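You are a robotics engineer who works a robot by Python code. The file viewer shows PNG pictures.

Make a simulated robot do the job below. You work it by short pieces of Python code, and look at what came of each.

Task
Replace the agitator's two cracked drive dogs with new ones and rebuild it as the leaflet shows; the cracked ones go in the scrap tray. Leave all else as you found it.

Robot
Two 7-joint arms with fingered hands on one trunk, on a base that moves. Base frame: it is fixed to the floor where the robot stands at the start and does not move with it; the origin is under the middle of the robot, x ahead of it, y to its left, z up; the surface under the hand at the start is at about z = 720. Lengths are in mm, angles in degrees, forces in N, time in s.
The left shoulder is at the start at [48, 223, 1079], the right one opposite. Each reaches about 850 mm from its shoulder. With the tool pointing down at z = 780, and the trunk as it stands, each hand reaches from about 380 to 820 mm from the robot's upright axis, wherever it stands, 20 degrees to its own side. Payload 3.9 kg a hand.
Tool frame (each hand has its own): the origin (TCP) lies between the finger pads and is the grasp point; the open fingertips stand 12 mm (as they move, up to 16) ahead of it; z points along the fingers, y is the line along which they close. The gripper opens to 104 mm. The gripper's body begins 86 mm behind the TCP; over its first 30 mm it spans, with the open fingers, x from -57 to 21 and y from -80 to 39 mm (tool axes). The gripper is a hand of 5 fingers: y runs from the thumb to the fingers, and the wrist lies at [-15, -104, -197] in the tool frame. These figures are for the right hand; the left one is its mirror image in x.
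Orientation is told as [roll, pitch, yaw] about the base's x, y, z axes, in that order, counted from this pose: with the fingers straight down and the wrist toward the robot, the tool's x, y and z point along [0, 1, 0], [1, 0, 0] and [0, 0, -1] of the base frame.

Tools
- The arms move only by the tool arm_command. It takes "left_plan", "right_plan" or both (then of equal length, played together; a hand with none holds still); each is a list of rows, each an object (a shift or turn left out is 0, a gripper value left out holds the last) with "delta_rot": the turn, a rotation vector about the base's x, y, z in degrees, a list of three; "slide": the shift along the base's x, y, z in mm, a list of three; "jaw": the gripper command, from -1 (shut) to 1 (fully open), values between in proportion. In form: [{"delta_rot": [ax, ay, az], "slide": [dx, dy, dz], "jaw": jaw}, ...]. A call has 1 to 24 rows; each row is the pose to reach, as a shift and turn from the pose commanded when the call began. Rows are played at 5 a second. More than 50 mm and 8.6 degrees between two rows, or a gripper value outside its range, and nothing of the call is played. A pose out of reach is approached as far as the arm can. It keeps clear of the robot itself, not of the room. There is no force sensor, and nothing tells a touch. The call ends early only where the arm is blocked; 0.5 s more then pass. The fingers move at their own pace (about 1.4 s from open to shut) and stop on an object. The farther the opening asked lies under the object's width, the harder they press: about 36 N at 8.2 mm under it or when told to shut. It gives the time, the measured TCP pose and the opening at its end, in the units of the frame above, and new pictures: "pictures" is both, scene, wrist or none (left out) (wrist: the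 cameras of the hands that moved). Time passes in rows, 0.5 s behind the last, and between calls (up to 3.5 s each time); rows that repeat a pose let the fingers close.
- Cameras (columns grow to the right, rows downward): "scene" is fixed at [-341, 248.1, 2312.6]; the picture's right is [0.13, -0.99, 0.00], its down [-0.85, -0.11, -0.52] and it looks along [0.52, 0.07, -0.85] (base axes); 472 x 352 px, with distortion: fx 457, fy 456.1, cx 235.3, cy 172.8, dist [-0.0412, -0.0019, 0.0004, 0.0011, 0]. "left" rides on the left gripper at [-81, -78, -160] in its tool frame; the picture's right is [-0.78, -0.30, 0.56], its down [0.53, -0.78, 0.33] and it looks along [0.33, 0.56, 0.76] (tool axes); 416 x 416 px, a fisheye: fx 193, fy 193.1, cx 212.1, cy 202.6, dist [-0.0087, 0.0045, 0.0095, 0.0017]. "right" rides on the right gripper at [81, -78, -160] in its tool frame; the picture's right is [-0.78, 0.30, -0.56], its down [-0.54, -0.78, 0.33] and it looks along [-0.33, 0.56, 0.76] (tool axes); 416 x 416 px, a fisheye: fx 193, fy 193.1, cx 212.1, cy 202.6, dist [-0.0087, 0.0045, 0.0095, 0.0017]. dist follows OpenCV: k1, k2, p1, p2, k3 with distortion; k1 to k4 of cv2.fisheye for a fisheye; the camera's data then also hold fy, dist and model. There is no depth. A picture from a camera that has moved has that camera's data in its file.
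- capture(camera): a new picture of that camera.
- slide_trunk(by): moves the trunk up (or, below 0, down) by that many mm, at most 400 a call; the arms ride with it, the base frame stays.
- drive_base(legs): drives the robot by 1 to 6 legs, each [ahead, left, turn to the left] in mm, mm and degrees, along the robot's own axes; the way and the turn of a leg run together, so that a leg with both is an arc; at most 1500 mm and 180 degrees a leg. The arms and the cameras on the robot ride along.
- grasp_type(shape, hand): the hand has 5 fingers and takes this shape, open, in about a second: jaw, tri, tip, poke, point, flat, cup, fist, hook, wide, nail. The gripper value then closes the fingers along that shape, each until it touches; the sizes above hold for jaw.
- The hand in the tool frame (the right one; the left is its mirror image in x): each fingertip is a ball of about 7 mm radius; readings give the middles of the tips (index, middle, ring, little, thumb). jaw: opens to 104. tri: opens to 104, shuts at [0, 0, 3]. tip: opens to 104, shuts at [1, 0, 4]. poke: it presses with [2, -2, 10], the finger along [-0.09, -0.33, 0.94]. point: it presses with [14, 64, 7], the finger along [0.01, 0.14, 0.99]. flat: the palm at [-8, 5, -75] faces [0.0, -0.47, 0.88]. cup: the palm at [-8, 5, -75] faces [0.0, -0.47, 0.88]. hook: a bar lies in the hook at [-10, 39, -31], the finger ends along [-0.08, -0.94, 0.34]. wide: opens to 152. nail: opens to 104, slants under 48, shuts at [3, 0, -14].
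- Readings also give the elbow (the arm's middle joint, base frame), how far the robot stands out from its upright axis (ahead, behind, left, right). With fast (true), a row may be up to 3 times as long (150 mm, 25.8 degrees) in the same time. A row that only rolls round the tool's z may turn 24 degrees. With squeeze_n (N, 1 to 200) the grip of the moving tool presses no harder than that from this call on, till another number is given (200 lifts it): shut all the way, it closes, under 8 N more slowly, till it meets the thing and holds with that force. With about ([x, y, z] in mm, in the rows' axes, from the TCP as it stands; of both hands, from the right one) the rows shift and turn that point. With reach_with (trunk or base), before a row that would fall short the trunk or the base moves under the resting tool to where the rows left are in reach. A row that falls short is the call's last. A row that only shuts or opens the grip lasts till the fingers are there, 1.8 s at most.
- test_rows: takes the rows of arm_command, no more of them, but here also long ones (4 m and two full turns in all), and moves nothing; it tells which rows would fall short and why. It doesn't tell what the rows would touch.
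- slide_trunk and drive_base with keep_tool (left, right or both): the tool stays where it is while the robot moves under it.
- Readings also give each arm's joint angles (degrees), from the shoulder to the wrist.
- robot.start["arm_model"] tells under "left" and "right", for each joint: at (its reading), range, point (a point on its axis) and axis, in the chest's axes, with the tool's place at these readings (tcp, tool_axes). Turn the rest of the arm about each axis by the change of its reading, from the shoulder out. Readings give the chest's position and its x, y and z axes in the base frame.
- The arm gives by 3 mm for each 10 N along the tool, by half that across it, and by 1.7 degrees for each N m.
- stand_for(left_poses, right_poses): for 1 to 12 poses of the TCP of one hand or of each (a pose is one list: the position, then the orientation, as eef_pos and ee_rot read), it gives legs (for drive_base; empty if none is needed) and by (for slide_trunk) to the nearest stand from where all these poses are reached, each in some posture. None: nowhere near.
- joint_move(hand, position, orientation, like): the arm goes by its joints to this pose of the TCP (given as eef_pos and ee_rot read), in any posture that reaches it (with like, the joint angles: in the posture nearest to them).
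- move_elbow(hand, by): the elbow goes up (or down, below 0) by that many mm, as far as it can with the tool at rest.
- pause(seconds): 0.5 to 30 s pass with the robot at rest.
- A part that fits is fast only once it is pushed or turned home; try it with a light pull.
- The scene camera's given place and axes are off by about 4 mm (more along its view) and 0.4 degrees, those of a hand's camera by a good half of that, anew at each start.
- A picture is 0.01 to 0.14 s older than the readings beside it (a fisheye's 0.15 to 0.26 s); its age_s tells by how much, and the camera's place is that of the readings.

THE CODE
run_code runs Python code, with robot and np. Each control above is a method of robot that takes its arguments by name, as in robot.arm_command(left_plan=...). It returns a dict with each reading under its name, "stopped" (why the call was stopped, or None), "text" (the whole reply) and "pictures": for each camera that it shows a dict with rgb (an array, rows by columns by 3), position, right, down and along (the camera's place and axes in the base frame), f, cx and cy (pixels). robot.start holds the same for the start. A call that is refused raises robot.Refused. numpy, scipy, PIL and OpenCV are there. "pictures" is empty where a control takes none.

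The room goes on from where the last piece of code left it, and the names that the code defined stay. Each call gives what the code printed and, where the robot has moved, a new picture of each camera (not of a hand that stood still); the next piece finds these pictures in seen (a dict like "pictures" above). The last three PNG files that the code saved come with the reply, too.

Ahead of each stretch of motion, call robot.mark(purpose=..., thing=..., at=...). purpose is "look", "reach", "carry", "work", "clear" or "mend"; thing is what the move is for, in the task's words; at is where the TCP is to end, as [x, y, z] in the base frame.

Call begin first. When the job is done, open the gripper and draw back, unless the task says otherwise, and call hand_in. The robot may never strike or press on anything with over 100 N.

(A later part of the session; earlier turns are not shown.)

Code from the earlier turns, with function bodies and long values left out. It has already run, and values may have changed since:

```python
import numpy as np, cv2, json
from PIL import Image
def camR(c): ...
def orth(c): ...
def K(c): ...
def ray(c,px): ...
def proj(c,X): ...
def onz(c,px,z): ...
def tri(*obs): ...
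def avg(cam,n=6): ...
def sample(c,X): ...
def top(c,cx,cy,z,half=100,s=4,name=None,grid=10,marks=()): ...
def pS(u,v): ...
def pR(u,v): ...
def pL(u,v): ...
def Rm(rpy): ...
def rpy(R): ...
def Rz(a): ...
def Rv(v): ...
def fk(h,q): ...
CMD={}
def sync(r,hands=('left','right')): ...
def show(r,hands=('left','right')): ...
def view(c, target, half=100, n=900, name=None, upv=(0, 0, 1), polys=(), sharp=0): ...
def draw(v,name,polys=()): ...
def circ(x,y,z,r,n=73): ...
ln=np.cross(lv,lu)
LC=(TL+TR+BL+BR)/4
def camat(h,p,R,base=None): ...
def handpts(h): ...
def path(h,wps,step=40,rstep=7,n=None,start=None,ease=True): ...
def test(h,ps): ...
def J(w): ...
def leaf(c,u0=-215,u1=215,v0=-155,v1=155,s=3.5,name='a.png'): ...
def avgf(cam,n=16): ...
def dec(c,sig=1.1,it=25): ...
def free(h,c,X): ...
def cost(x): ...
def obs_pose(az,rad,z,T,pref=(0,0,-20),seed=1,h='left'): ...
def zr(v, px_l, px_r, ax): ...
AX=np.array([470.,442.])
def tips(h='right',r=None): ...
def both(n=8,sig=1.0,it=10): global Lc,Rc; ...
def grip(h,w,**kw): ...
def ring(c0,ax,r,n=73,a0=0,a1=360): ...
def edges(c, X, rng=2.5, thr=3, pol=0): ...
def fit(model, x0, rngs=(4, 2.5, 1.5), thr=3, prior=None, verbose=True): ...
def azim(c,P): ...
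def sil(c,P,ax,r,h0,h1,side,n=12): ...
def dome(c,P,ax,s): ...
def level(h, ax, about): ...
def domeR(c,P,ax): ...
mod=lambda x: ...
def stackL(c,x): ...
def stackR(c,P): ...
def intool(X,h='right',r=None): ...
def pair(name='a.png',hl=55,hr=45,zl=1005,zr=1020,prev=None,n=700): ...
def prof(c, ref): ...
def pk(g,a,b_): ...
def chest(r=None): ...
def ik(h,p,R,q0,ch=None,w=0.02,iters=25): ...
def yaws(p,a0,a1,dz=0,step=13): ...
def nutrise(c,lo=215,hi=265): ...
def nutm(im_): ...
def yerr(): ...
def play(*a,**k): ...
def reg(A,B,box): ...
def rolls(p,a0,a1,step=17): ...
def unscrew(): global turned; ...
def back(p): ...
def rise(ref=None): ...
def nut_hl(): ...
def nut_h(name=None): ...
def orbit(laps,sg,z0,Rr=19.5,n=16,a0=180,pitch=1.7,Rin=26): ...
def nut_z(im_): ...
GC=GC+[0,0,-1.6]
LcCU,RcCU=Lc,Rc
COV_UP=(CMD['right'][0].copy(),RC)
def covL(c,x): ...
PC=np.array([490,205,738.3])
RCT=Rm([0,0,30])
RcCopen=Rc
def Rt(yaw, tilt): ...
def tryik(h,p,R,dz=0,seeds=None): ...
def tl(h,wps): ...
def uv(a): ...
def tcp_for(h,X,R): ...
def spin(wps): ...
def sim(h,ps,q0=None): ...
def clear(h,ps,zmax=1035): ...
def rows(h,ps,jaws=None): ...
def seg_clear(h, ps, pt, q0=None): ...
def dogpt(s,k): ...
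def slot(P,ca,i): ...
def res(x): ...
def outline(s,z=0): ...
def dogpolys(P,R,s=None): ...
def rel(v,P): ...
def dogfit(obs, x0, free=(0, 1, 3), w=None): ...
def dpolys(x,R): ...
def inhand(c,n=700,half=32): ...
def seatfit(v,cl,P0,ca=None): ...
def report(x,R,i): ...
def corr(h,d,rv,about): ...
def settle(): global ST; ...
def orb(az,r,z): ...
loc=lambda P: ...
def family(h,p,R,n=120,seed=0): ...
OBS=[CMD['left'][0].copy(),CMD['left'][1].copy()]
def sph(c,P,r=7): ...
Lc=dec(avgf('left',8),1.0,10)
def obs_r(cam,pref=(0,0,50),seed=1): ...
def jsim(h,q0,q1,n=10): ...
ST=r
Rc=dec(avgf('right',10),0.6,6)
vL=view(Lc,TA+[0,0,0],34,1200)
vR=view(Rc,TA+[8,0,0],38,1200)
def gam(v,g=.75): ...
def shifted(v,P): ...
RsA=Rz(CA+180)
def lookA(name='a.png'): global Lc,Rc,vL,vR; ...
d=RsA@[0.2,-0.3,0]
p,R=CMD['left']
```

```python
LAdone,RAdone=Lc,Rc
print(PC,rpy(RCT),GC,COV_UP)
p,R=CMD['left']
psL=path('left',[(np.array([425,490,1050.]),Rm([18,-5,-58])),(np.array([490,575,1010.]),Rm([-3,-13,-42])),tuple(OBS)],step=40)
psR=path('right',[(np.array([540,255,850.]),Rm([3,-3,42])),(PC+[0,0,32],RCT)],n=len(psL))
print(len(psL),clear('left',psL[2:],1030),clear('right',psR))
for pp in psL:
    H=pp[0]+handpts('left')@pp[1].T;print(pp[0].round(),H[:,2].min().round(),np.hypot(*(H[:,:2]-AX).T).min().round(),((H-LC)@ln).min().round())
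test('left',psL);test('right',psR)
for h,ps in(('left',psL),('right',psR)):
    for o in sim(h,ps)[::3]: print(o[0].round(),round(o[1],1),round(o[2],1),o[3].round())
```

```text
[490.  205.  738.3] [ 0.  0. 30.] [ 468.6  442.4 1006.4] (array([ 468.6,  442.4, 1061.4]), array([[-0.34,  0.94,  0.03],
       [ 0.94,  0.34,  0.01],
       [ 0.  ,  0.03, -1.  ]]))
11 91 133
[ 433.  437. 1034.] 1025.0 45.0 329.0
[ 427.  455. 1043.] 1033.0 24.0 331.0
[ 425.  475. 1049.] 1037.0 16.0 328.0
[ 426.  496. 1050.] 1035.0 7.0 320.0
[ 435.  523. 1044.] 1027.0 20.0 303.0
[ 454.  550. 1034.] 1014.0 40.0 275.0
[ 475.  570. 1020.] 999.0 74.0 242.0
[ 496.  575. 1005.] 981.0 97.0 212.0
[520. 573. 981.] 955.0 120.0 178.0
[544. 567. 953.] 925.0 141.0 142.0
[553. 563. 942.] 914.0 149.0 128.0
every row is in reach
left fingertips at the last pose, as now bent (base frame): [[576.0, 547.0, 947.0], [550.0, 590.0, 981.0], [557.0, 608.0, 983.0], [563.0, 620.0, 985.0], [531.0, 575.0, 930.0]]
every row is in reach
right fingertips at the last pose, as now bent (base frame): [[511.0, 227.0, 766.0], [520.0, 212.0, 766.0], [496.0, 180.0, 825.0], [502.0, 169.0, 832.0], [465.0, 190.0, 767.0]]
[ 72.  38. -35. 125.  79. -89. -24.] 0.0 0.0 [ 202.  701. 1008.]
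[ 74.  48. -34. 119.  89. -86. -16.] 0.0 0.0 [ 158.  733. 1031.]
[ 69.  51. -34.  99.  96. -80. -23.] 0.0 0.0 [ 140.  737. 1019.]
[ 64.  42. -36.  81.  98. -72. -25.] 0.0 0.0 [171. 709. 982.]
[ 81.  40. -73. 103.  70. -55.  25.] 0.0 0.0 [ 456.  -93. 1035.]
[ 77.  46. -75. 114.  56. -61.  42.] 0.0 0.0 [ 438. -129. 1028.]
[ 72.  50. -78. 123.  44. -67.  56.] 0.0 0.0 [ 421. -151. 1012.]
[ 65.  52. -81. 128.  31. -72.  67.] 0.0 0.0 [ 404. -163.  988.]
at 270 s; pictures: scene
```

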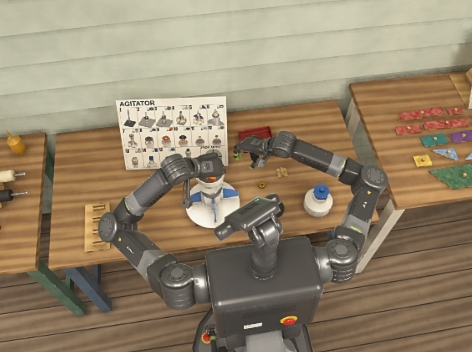

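```python
robot.mark(purpose='reach',thing='cover with its washer',at=PC.tolist())
play({'left':psL,'right':psR},{'right':J(46)})
settle()
both(8,1.0,15)
a=view(RcCopen,PC+[0,0,-5],55,800);b=view(Rc,PC+[0,0,-5],55,800)
cc=[circ(PC[0],PC[1],720+4.7,40,60),circ(PC[0],PC[1],720+18.2,15,40)]
draw(a,'t.png',cc);A_=np.array(Image.open('t.png').convert('RGB'));draw(b,'t.png',cc);B_=np.array(Image.open('t.png').convert('RGB'))
Image.fromarray(np.hstack([A_,B_])).save('a.png')
view(Lc,(470,442,990),50,900,'b.png');print(RcCopen['position'],Rc['position'])
```

```text
left [555.7, 561.6, 941.6] [-17.2, -18.4, -32.8] w 41.6 q [59.5, 33.7, -24.3, 77.7, 88.7, -78.3, -25.5] el [191.5, 678.6, 950.4]
right [488.9, 204.1, 772.0] [0.2, 0.2, 30.0] w 46.2 q [63.9, 52.2, -82.6, 128.1, 29.6, -71.7, 68.8] el [398.9, -164.8, 994.2]
t 272.7 stopped None base [47.8, 221.1, 17.2] chest [48.4, 218.5, 1106.6]
 err [ 2.26 -0.98  0.06] [-0.08 -0.06 -0.38]
 err [-1.1 -0.9  1.7] [ 0.07  0.27 -0.  ]
["left joints allow a turn about the tool's z of: [60.0, -180.0]", "right joints allow a turn about the tool's z of: [100.0, -230.0]"]
[385.  233.6 900.1] [384.4 233.1 930.7]
at 273 s; pictures: scene, right, left, t.png, a.png, b.png
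```

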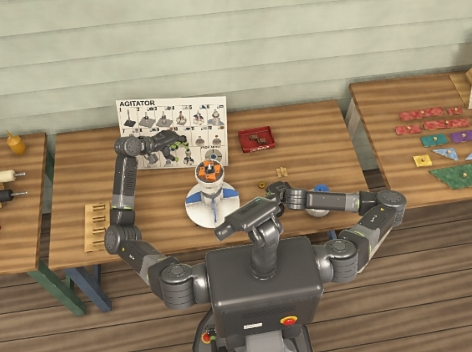

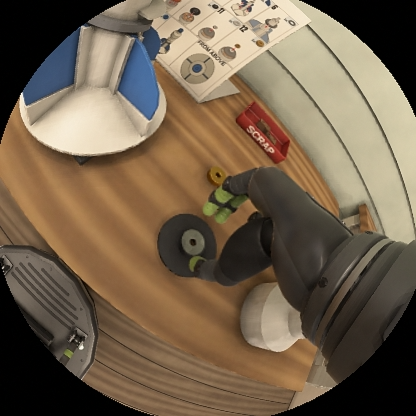

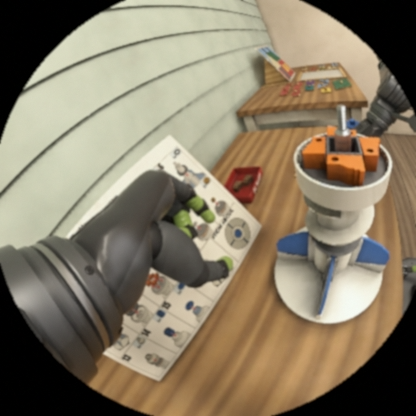

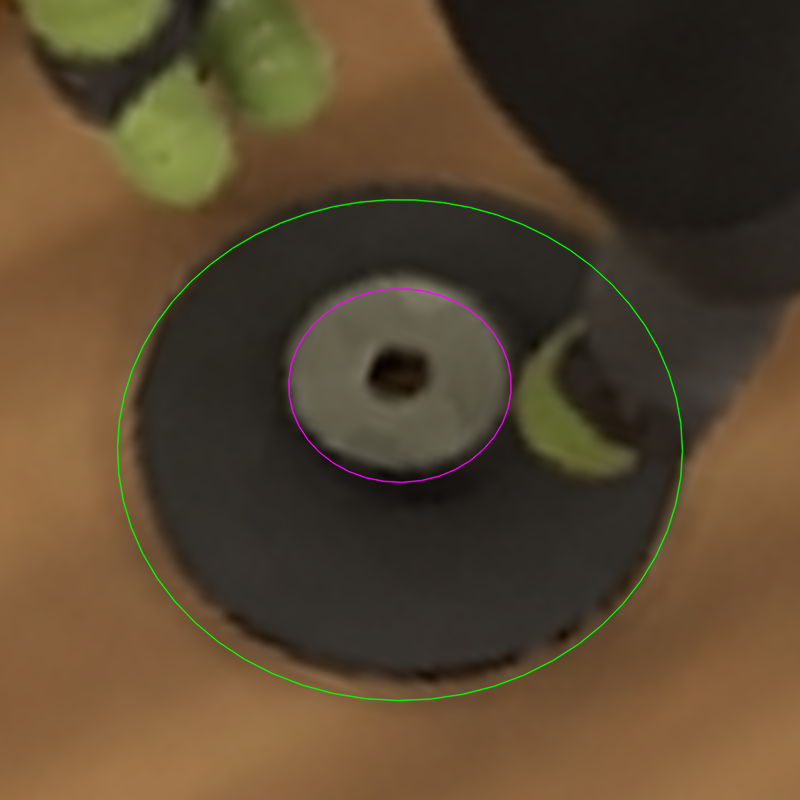

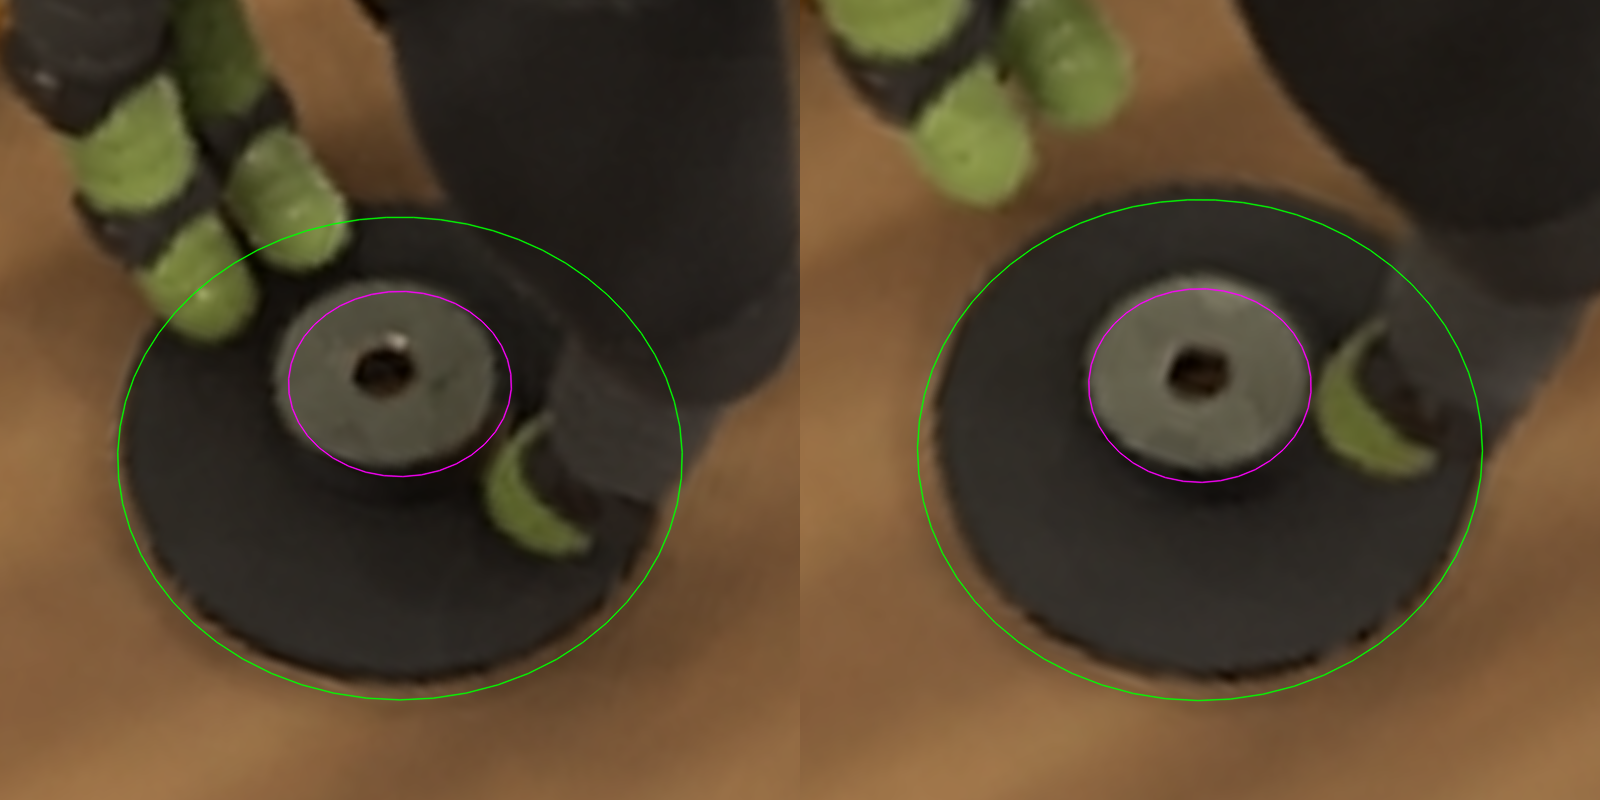

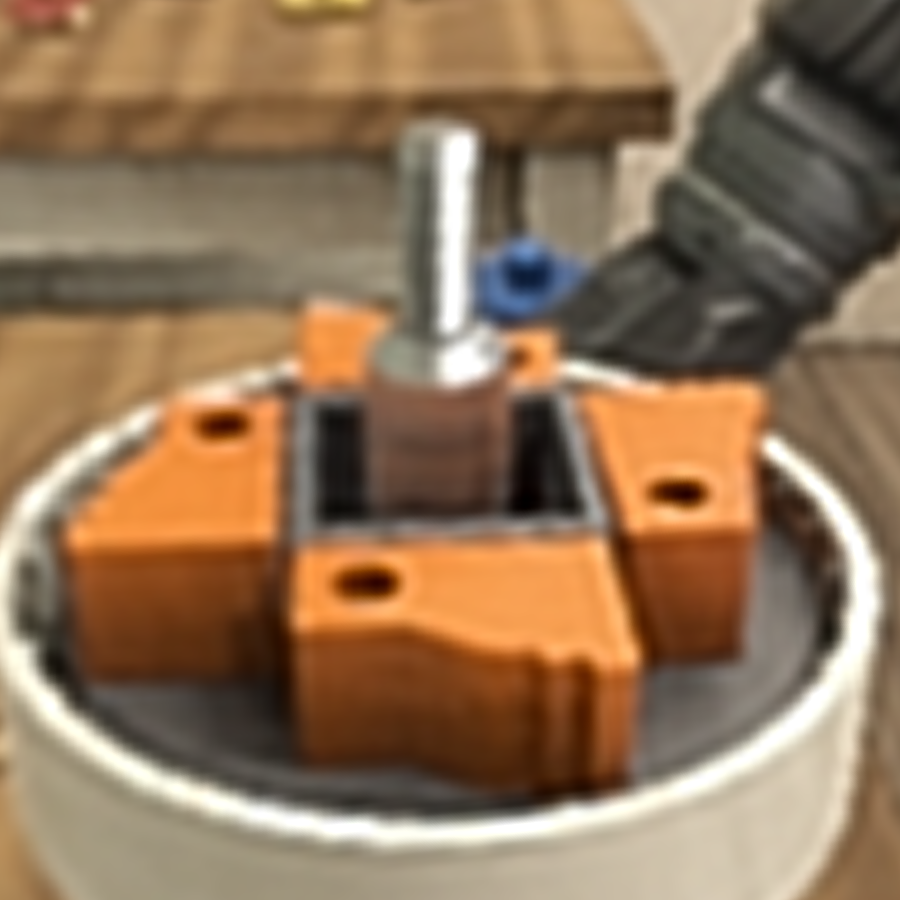

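```python
L9=Lc
PC2=PC+np.r_[1.9*uv(-105)[:2],0]+[0.4,0.3,0]
play({'right':path('right',[(PC2+[0,0,14],RCT),(PC2+[0,0,0.2],RCT)],step=8)})
settle()
Rc=avgf('right',4)
def cmp2(A,B,T,half,name='a.png',n=800):
    # both pictures through the same virtual camera fixed to the hand (A's)
    b=dict(A);b['rgb']=B['rgb']
    Image.fromarray(np.hstack([gam(view(A,T,half,n))['rgb'],gam(view(b,T,half,n))['rgb']])).save(name)
cmp2(RcCopen,Rc,PC+[0,0,-5],45)
```

```text
right [488.7, 204.1, 738.0] [0.3, 0.1, 30.1] w 46.2 q [60.0, 51.7, -84.0, 125.0, 24.8, -68.2, 69.3] el [391.7, -165.1, 977.7]
t 274.5 stopped None base [47.8, 221.0, 17.2] chest [48.5, 218.6, 1106.6]
 err [-1.21  0.64 -0.5 ] [0.21 0.24 0.1 ]
at 275 s; pictures: scene, right, a.png
```

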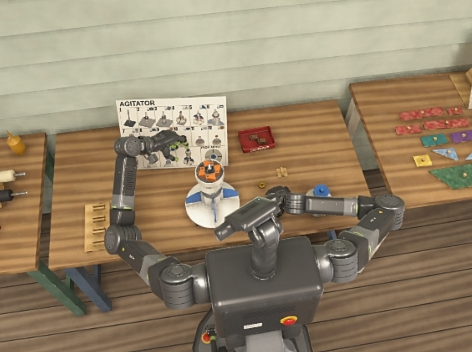

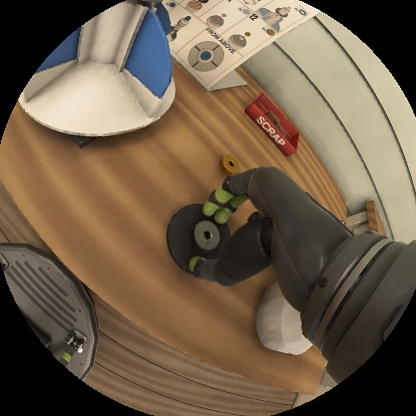

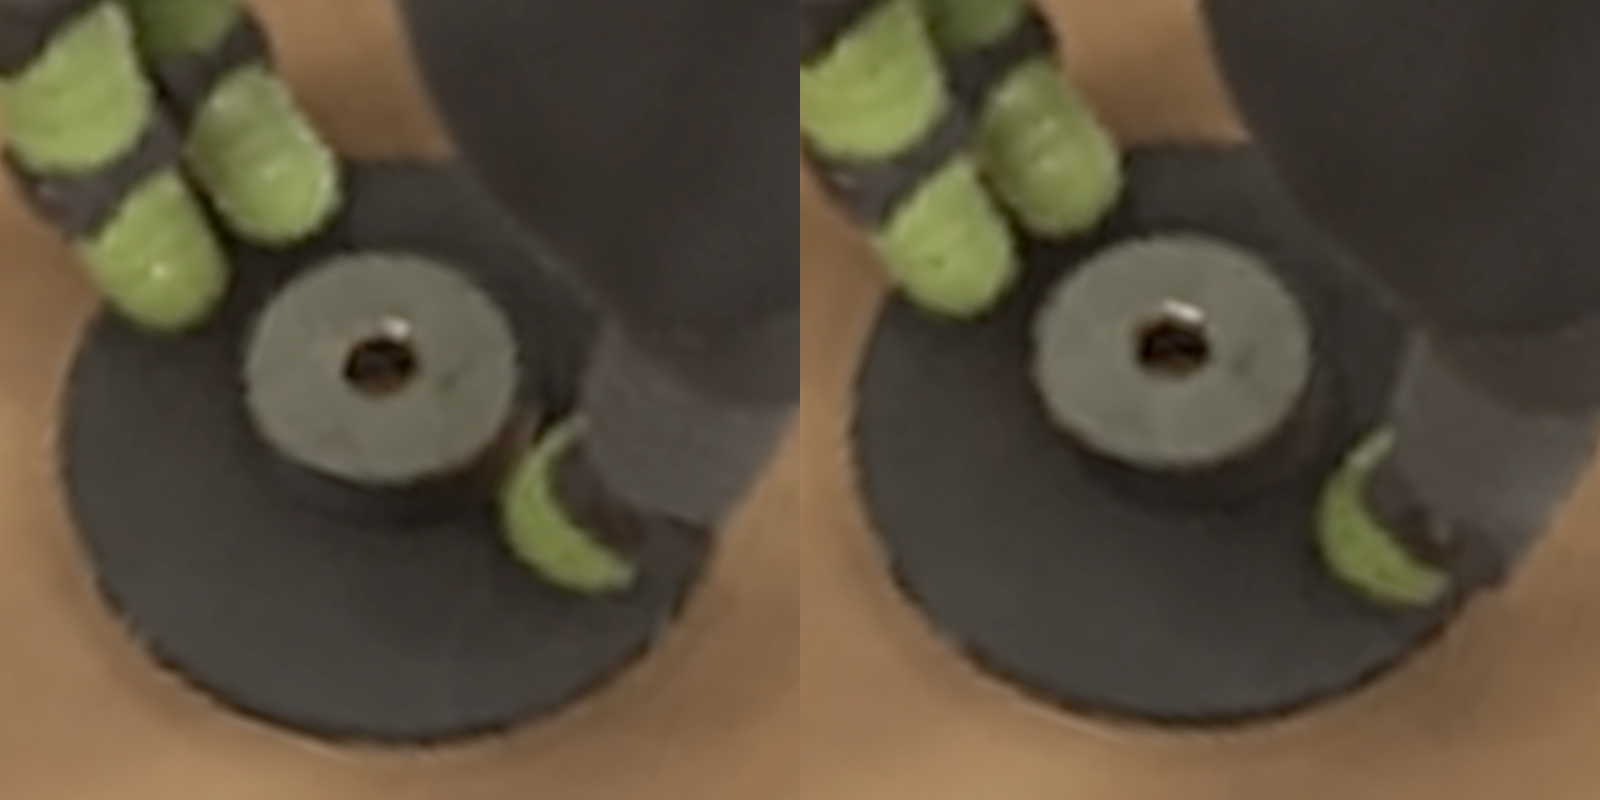

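```python
grip('right',18,squeeze_n=10)
robot.mark(purpose='carry',thing='cover with its washer onto the stud',at=GC.tolist())
p,R=CMD['right']
play({'right':[(p+[0,0,d],R) for d in (2,7,16,28)]})
settle()
Rc=avgf('right',4)
cmp2(RcCU,Rc,COV_UP[0]+[0,0,-5],50);print(ST['right_fingertips'])
```

```text
right [488.9, 204.0, 738.2] [0.3, 0.2, 30.1] w 26.7 q [60.0, 51.7, -84.0, 125.1, 24.8, -68.3, 69.3] el [391.7, -165.1, 977.7]
t 276.3 stopped None base [47.8, 221.0, 17.2] chest [48.5, 218.6, 1106.6]
 err [-1.01  0.54 -0.3 ] [0.16 0.32 0.1 ]
right [490.9, 203.5, 763.3] [0.3, 0.2, 30.0] w 24.2 q [62.5, 52.3, -82.0, 127.7, 28.8, -71.2, 68.2] el [397.2, -162.1, 984.1]
t 277.6 stopped None base [47.8, 221.0, 17.2] chest [48.5, 218.6, 1106.6]
 err [ 0.99  0.04 -3.2 ] [ 0.16  0.32 -0.  ]
[[8.8, 17.9, 4.6], [-8.7, 19.8, 4.3], [-25.0, -5.5, -65.2], [-37.0, -6.7, -71.0], [0.4, -19.5, 2.3]]
at 278 s; pictures: scene, right, a.png
```

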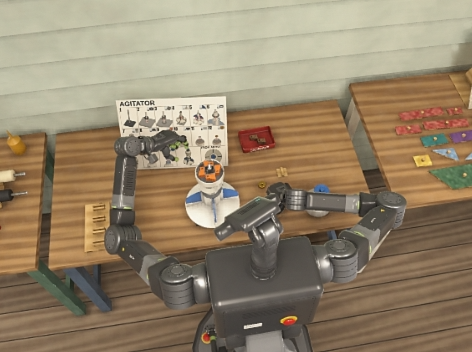

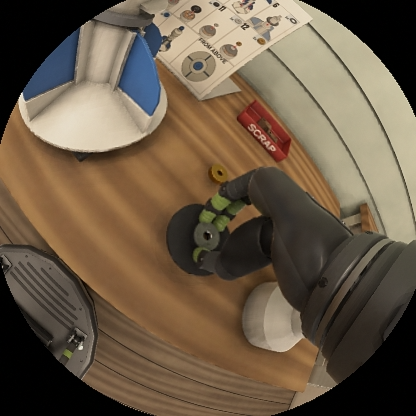

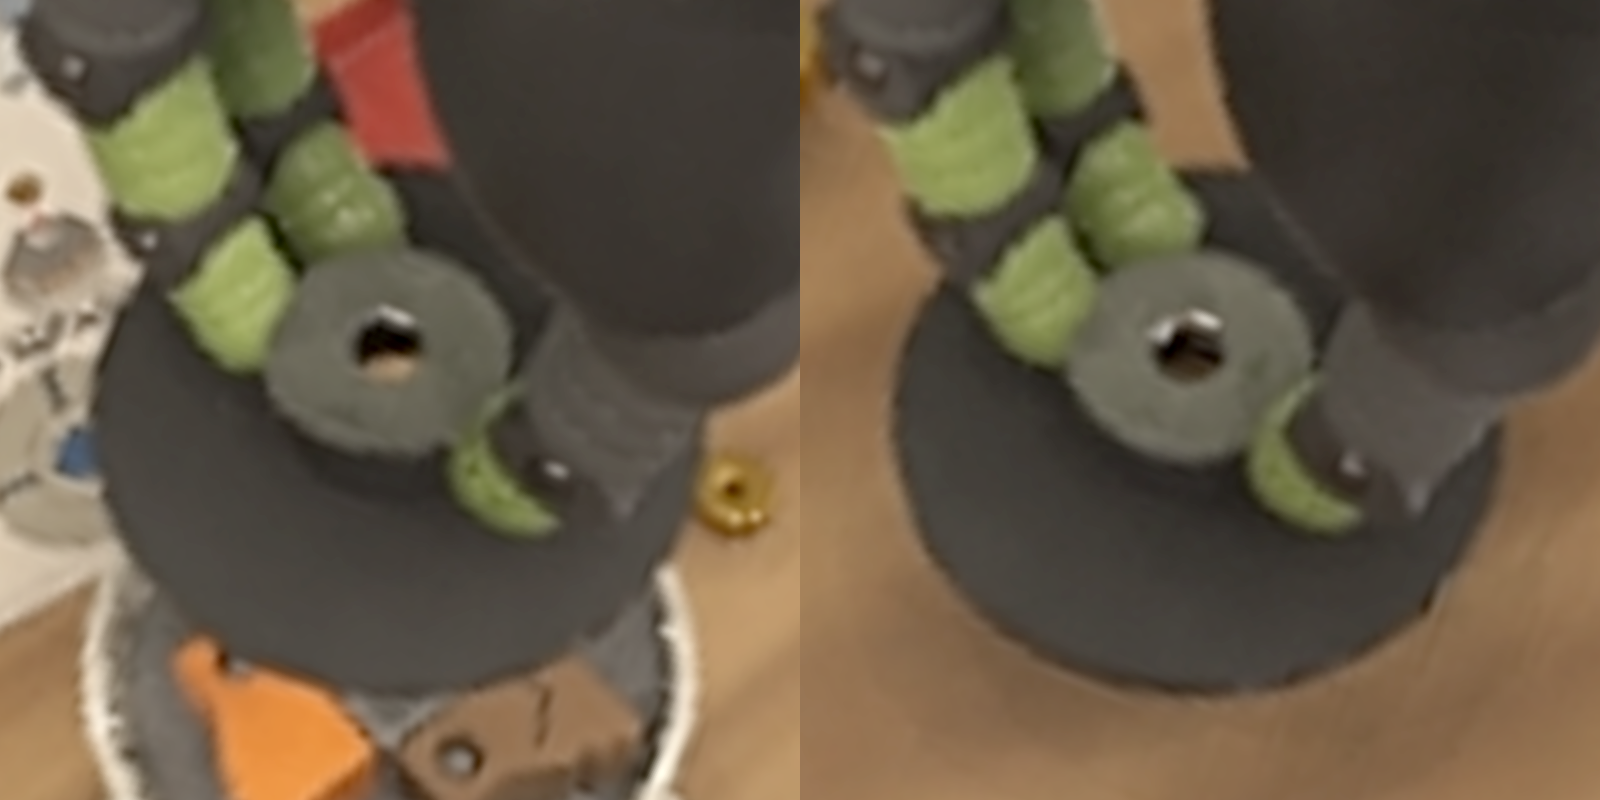

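```python
RC20=Rm([0,0,20])
ps=path('right',[(np.array([488,225,900.]),Rm([0,0,27])),(np.array([480,310,1045.]),Rm([0,0,23])),(np.array([471,410,1066.]),RC20),(np.array([468.6,442.4,1055.]),RC20)],step=42)
o=sim('right',ps)
for k in range(0,len(ps),2): print(ps[k][0].round(),o[k][0].round(),round(o[k][1],1),o[k][3].round())
print(o[-1][0].round())
t=robot.test_rows(right_plan=rows('right',ps))['text'];print(t)
if t.startswith('every') and min(abs(x[0][5]) for x in o)>25:
    play({'right':ps});settle()
    both(8,1.0,15)
    TS=np.array([470,442,1025.])
    a=view(LcCU,TS,55,800);b=view(Lc,TS,55,800)
    Image.fromarray(np.hstack([a['rgb'],b['rgb']])).save('a.png')
    cmp2(RcCU,Rc,COV_UP[0]+[0,0,-35],65,'b.png')
```

```text
[490. 204. 780.] [ 64.  52. -81. 129.  30. -74.  68.] 0.0 [ 403. -164.  989.]
[489. 214. 853.] [ 73.  50. -76. 133.  42. -84.  69.] 0.0 [ 424. -149. 1019.]
[487. 233. 927.] [ 85.  44. -73. 132.  54. -92.  72.] 0.0 [ 449. -119. 1060.]
[ 484.  269. 1004.] [100.  36. -73. 125.  66. -97.  77.] 0.0 [ 468.  -72. 1125.]
[ 479.  319. 1049.] [111.  26. -78. 115.  73. -97.  81.] 0.0 [ 469.  -20. 1183.]
[ 472.  397. 1065.] [117.  12. -84. 101.  76. -94.  85.] 0.0 [ 456.   55. 1222.]
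[ 469.  442. 1055.] [119.   5. -88.  93.  76. -90.  86.] 0.0 [ 443.   98. 1232.]
[119.   5. -88.  93.  76. -90.  86.]
every row is in reach
right fingertips at the last pose, as now bent (base frame): [[482.0, 457.0, 1051.0], [490.0, 441.0, 1051.0], [472.0, 417.0, 1120.0], [476.0, 406.0, 1126.0], [450.0, 436.0, 1052.0]]
right [469.2, 441.7, 1055.7] [0.1, 0.2, 19.9] w 25.2 q [109.2, 4.3, -77.2, 93.8, 67.0, -99.7, 82.4] el [455.4, 105.6, 1183.4]
t 281.7 stopped None base [47.8, 221.0, 17.2] chest [48.8, 221.2, 1107.6]
 err [ 0.6 -0.7  0.7] [ 0.03  0.22 -0.1 ]
at 282 s; pictures: scene, right, a.png, b.png
```

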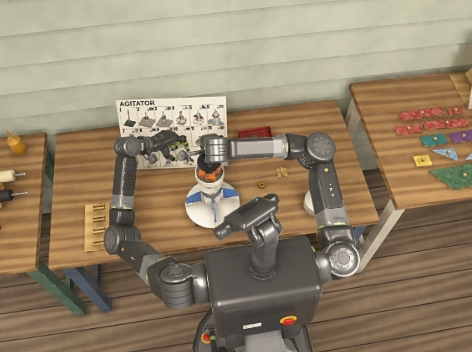

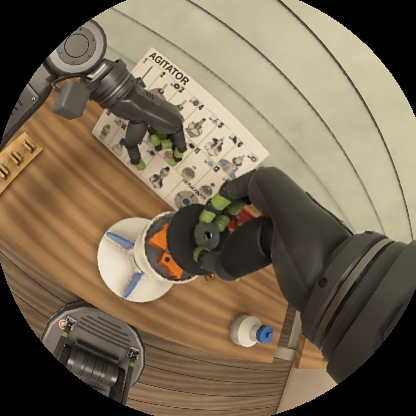

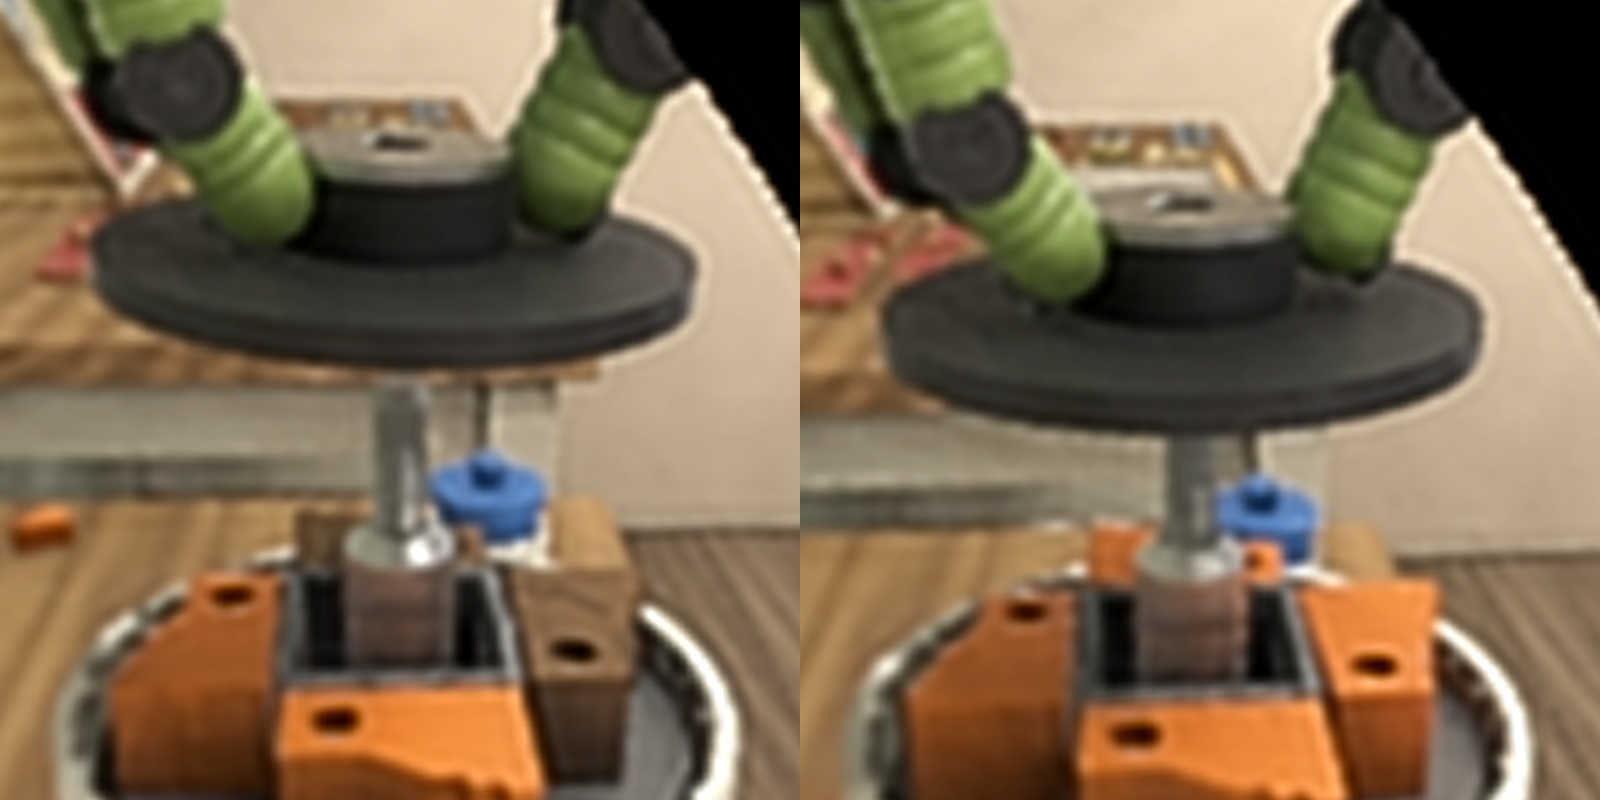

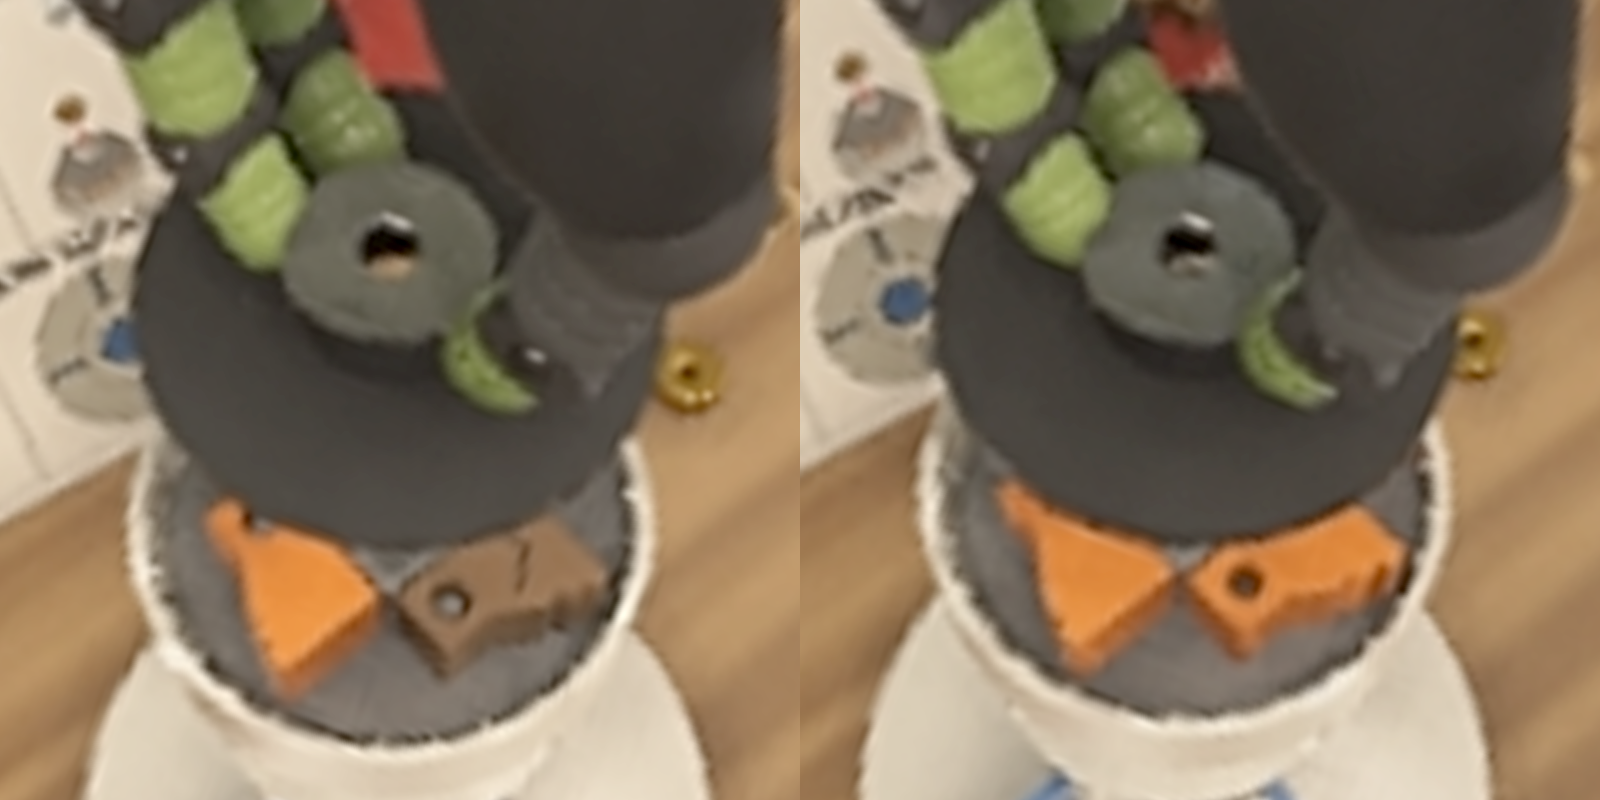

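```python
Z=np.array([0,0,1.])
def azc(c,P): d=np.array(c['position'])[:2]-np.array(P)[:2];return np.degrees(np.arctan2(d[1],d[0]))
def lat(c,A,B):
    # sideways offset of A from B as seen by c, and the unit direction it is measured along
    p=np.array(c['position'])[:2];d=np.array(B)[:2]-p;d/=np.linalg.norm(d);e=np.array([d[1],-d[0]]);return (np.array(A)[:2]-np.array(B)[:2])@e,e
def comb(*o):
    d=np.linalg.lstsq(np.array([k[1] for k in o]),np.array([k[0] for k in o]),rcond=None)[0];print('lat',[round(k[0],2) for k in o],'offset xy',d);return d
def headR(c,a=(-100,100),x0=(469,442,976.4)):
    az=azc(c,x0);return fit(lambda x:[(c,ring(x[:3],Z,x[3],60,az+a[0],az+a[1])+0,0)],list(x0)+[46.5],rngs=(2.5,1.5,1.2),prior=[.01,.01,.5,.01])
def headS(c,x0=(469,442),z0=955,z1=972):
    return fit(lambda x:[(c,sil(c,[x[0],x[1],0],Z,x[2],z0,z1,s,14)) for s in(-1,1)],list(x0)+[50.3],rngs=(3,2,1.5),prior=[.02,.02,.01])
def studS(c,x0=(469,442),z0=1007,z1=1018,r=4):
    return fit(lambda x:[(c,sil(c,[x[0],x[1],0],Z,x[2],z0,z1,s,14)) for s in(-1,1)],list(x0)+[r],rngs=(2,1.5),prior=[.02,.02,.01])
Lr=avgf('left',8);Rc=avgf('right',6)
P=np.array(ST['right_eef_pos'])
wR=fit(lambda x:[(Rc,ring(x[:3],Z,x[3],60))],[P[0],P[1],P[2]+0.5,15],rngs=(4,2,1.5),prior=[.01,.01,.3,.01])
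azr=azc(Rc,P);cR=fit(lambda x:[(Rc,ring(x[:3],Z,x[3],60,azr-100,azr+100))],[P[0],P[1],P[2]-15,39.5],rngs=(4,2,1.5),prior=[.01,.01,.3,.01])
hR=headR(Rc,(-85,85))
azl=azc(Lr,P);cL=fit(lambda x:[(Lr,ring(x[:3],Z,x[3],60,azl-88,azl+88)),(Lr,ring(x[:3]+[0,0,4.7],Z,x[3],12,azl+92,azl+120)),(Lr,ring(x[:3]+[0,0,4.7],Z,x[3],12,azl-120,azl-92))],[470,442,P[2]-18,39.5],rngs=(4,2,1.5),prior=[.05,.05,.01,.01])
pL=studS(Lr,(471,442),988,1000,8);hL=headS(Lr,(471,442))
print(lat(Lr,cL,pL),lat(Lr,cL,hL),lat(Rc,wR,hR),lat(Rc,cR,hR))
A_=draw(gam(view(Lr,(470,442,1010),62,900)),None,[ring(cL[:3],Z,cL[3])]+[sil(Lr,[*pL[:2],0],Z,pL[2],988,1000,s) for s in(-1,1)]+[sil(Lr,[*hL[:2],0],Z,hL[2],955,972,s) for s in(-1,1)])
B_=draw(gam(view(Rc,(469,442,1020),68,900)),None,[ring(wR[:3],Z,wR[3]),ring(cR[:3],Z,cR[3]),ring(hR[:3],Z,hR[3])])
Image.fromarray(np.hstack([A_,B_])).save('a.png')
```

```text
fit [ 470.57  444.07 1056.4    15.04] n [55] mad px 0.26
fit [ 471.25  442.54 1040.9    39.46] n [56] mad px 0.18
fit [473.16 442.16 976.4   47.17] n [59] mad px 0.18
fit [ 471.97  443.74 1034.94   39.05] n [59, 12, 12] mad px 0.1
fit [471.33 441.89   8.38] n [11, 14] mad px 0.13
fit [472.   442.53  50.27] n [14, 14] mad px 0.09
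(np.float64(-1.0554487335361742), array([-0.97, -0.23])) (np.float64(-0.2604769329663298), array([-0.97, -0.24])) (np.float64(-0.6546948253392573), array([-0.42, -0.91])) (np.float64(0.4533311838673903), array([-0.42, -0.91]))
at 282 s; pictures: a.png
```

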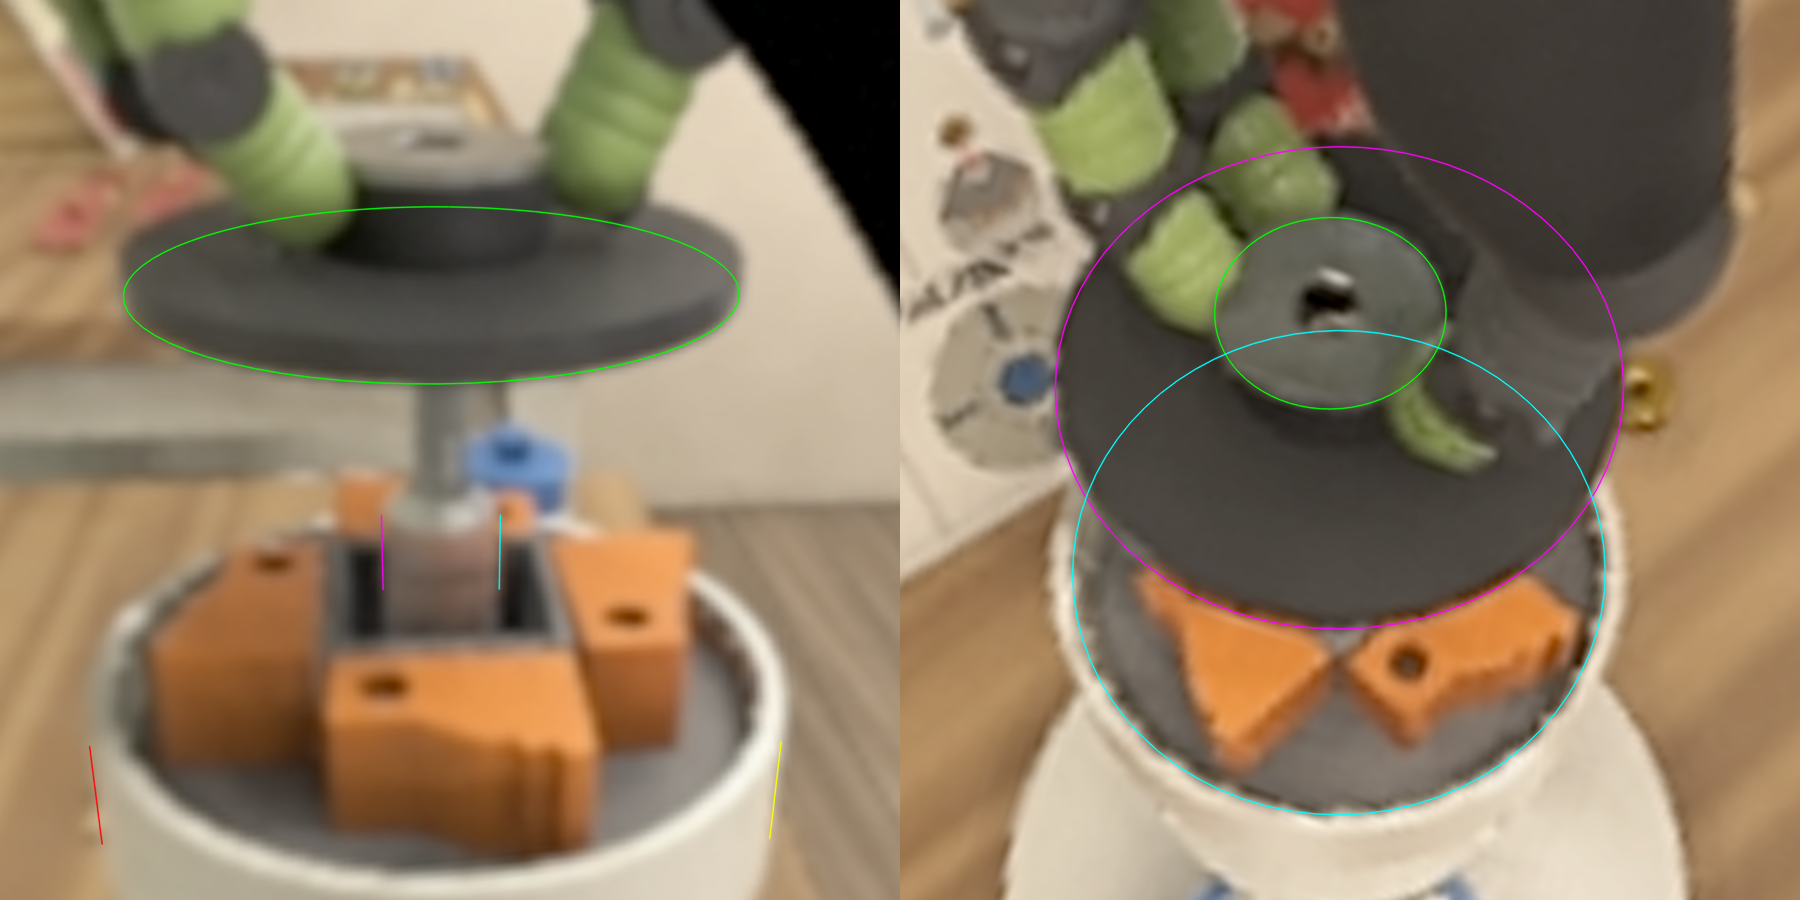

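```python
p,R=CMD['right'];CX=p[:2]+[-1.0,0.0]
play({'right':path('right',[(np.r_[CX,1046.],R),(np.r_[CX,1031.],R)],step=5)})
settle()
def look2(zl=1005,hl=50,zr=1020,hr=45,name='a.png',n=900):
    global Lc,Rc,Lr,vL,vR
    Lr=avgf('left',8);Lc=dec(Lr,1.0,15);Rc=avgf('right',6)
    vL=view(Lc,(470,442,zl),hl,n);vR=view(Rc,(469,442,zr),hr,n)
    Image.fromarray(np.hstack([gam(vL,.85)['rgb'],gam(vR,.85)['rgb']])).save(name)
look2()
P=np.array(ST['right_eef_pos'])
wR=fit(lambda x:[(Rc,ring(x[:3],Z,x[3],60))],[P[0]+1,P[1]+2,P[2]+0.5,15],rngs=(3,2,1.5),prior=[.01,.01,.3,.01])
hR=headR(Rc,(-75,75),(472,442,976.4))
cL=fit(lambda x:[(Lr,ring(x[:3],Z,x[3],60,azl-88,azl+88)),(Lr,ring(x[:3]+[0,0,4.7],Z,x[3],12,azl+92,azl+120)),(Lr,ring(x[:3]+[0,0,4.7],Z,x[3],12,azl-120,azl-92))],[471,443,P[2]-20.5,39.2],rngs=(3,2,1.5),prior=[.05,.05,.01,.01])
hL=headS(Lr,(471,442));print(lat(Lr,cL,hL),lat(Rc,wR,hR))
```

```text
right [468.6, 443.5, 1031.8] [0.1, 0.1, 19.9] w 25.2 q [106.8, 4.6, -78.9, 95.8, 64.8, -98.7, 84.1] el [456.2, 104.9, 1168.9]
t 283.8 stopped None base [47.8, 221.0, 17.2] chest [48.8, 221.2, 1107.6]
 err [1.  1.1 0.8] [ 0.06  0.13 -0.1 ]
fit [ 468.86  444.45 1032.4    15.02] n [54] mad px 0.24
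fit [472.71 442.04 976.4   47.37] n [60] mad px 0.15
fit [ 468.85  454.33 1015.27   36.48] n [58, 12, 12] mad px 0.1
fit [471.99 442.62  50.28] n [14, 14] mad px 0.09
(np.float64(0.2508387488238566), array([-0.97, -0.24])) (np.float64(-0.5969373475097068), array([-0.42, -0.91]))
at 284 s; pictures: scene, right, a.png
```

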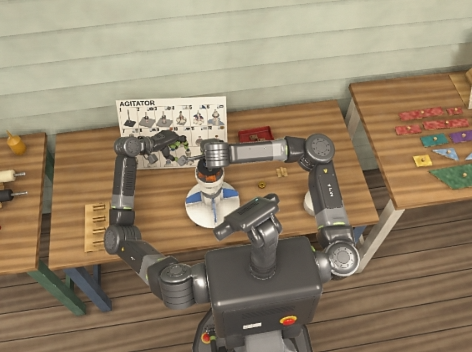

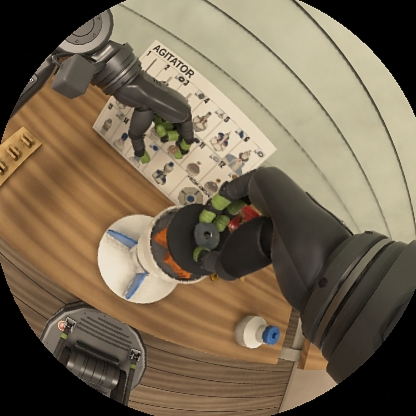

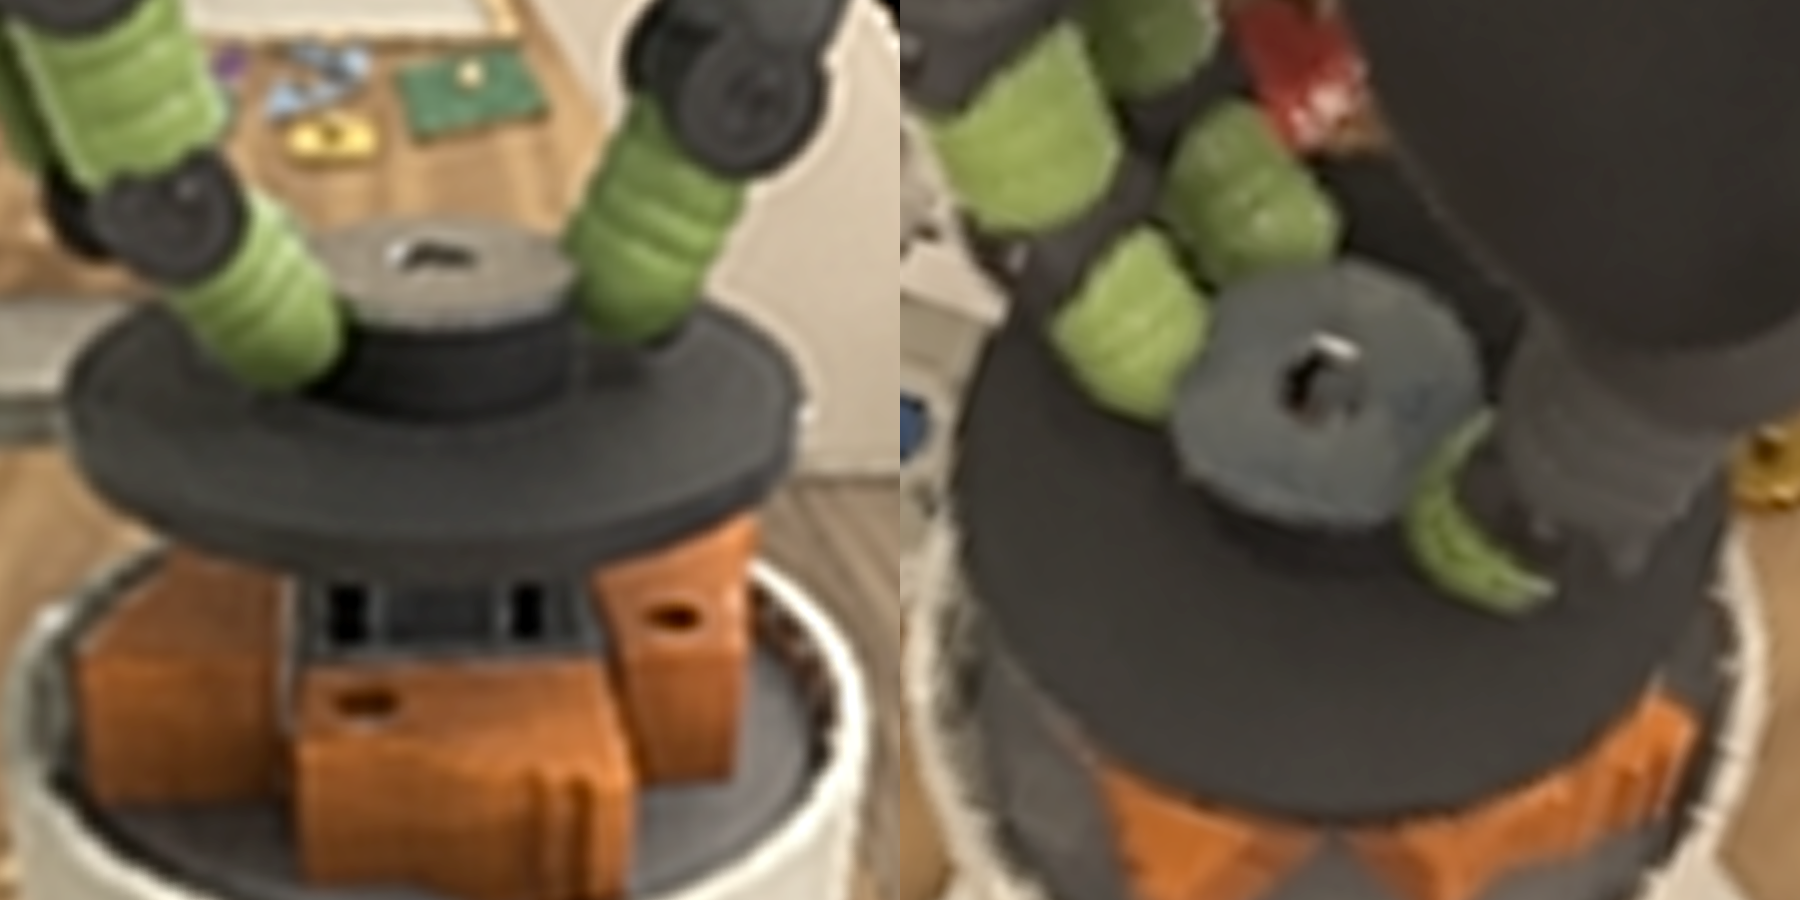

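```python
p,R=CMD['right'];CX=p[:2]+[-0.1,-1.0]
play({'right':[(np.r_[CX,z],R) for z in (1030.5,1029.5,1028,1026.5,1025,1023,1021,1019)]})
settle();look2()
```

```text
right [466.5, 441.0, 1019.4] [0.0, 0.2, 19.9] w 23.2 q [111.1, 5.5, -85.0, 96.9, 68.7, -93.3, 87.3] el [456.5, 99.1, 1188.2]
t 286.4 stopped None base [47.8, 221.0, 17.2] chest [50.2, 220.7, 1105.6]
 err [-1.  -0.4  0.4] [-0.07  0.19 -0.1 ]
at 287 s; pictures: scene, right, a.png
```

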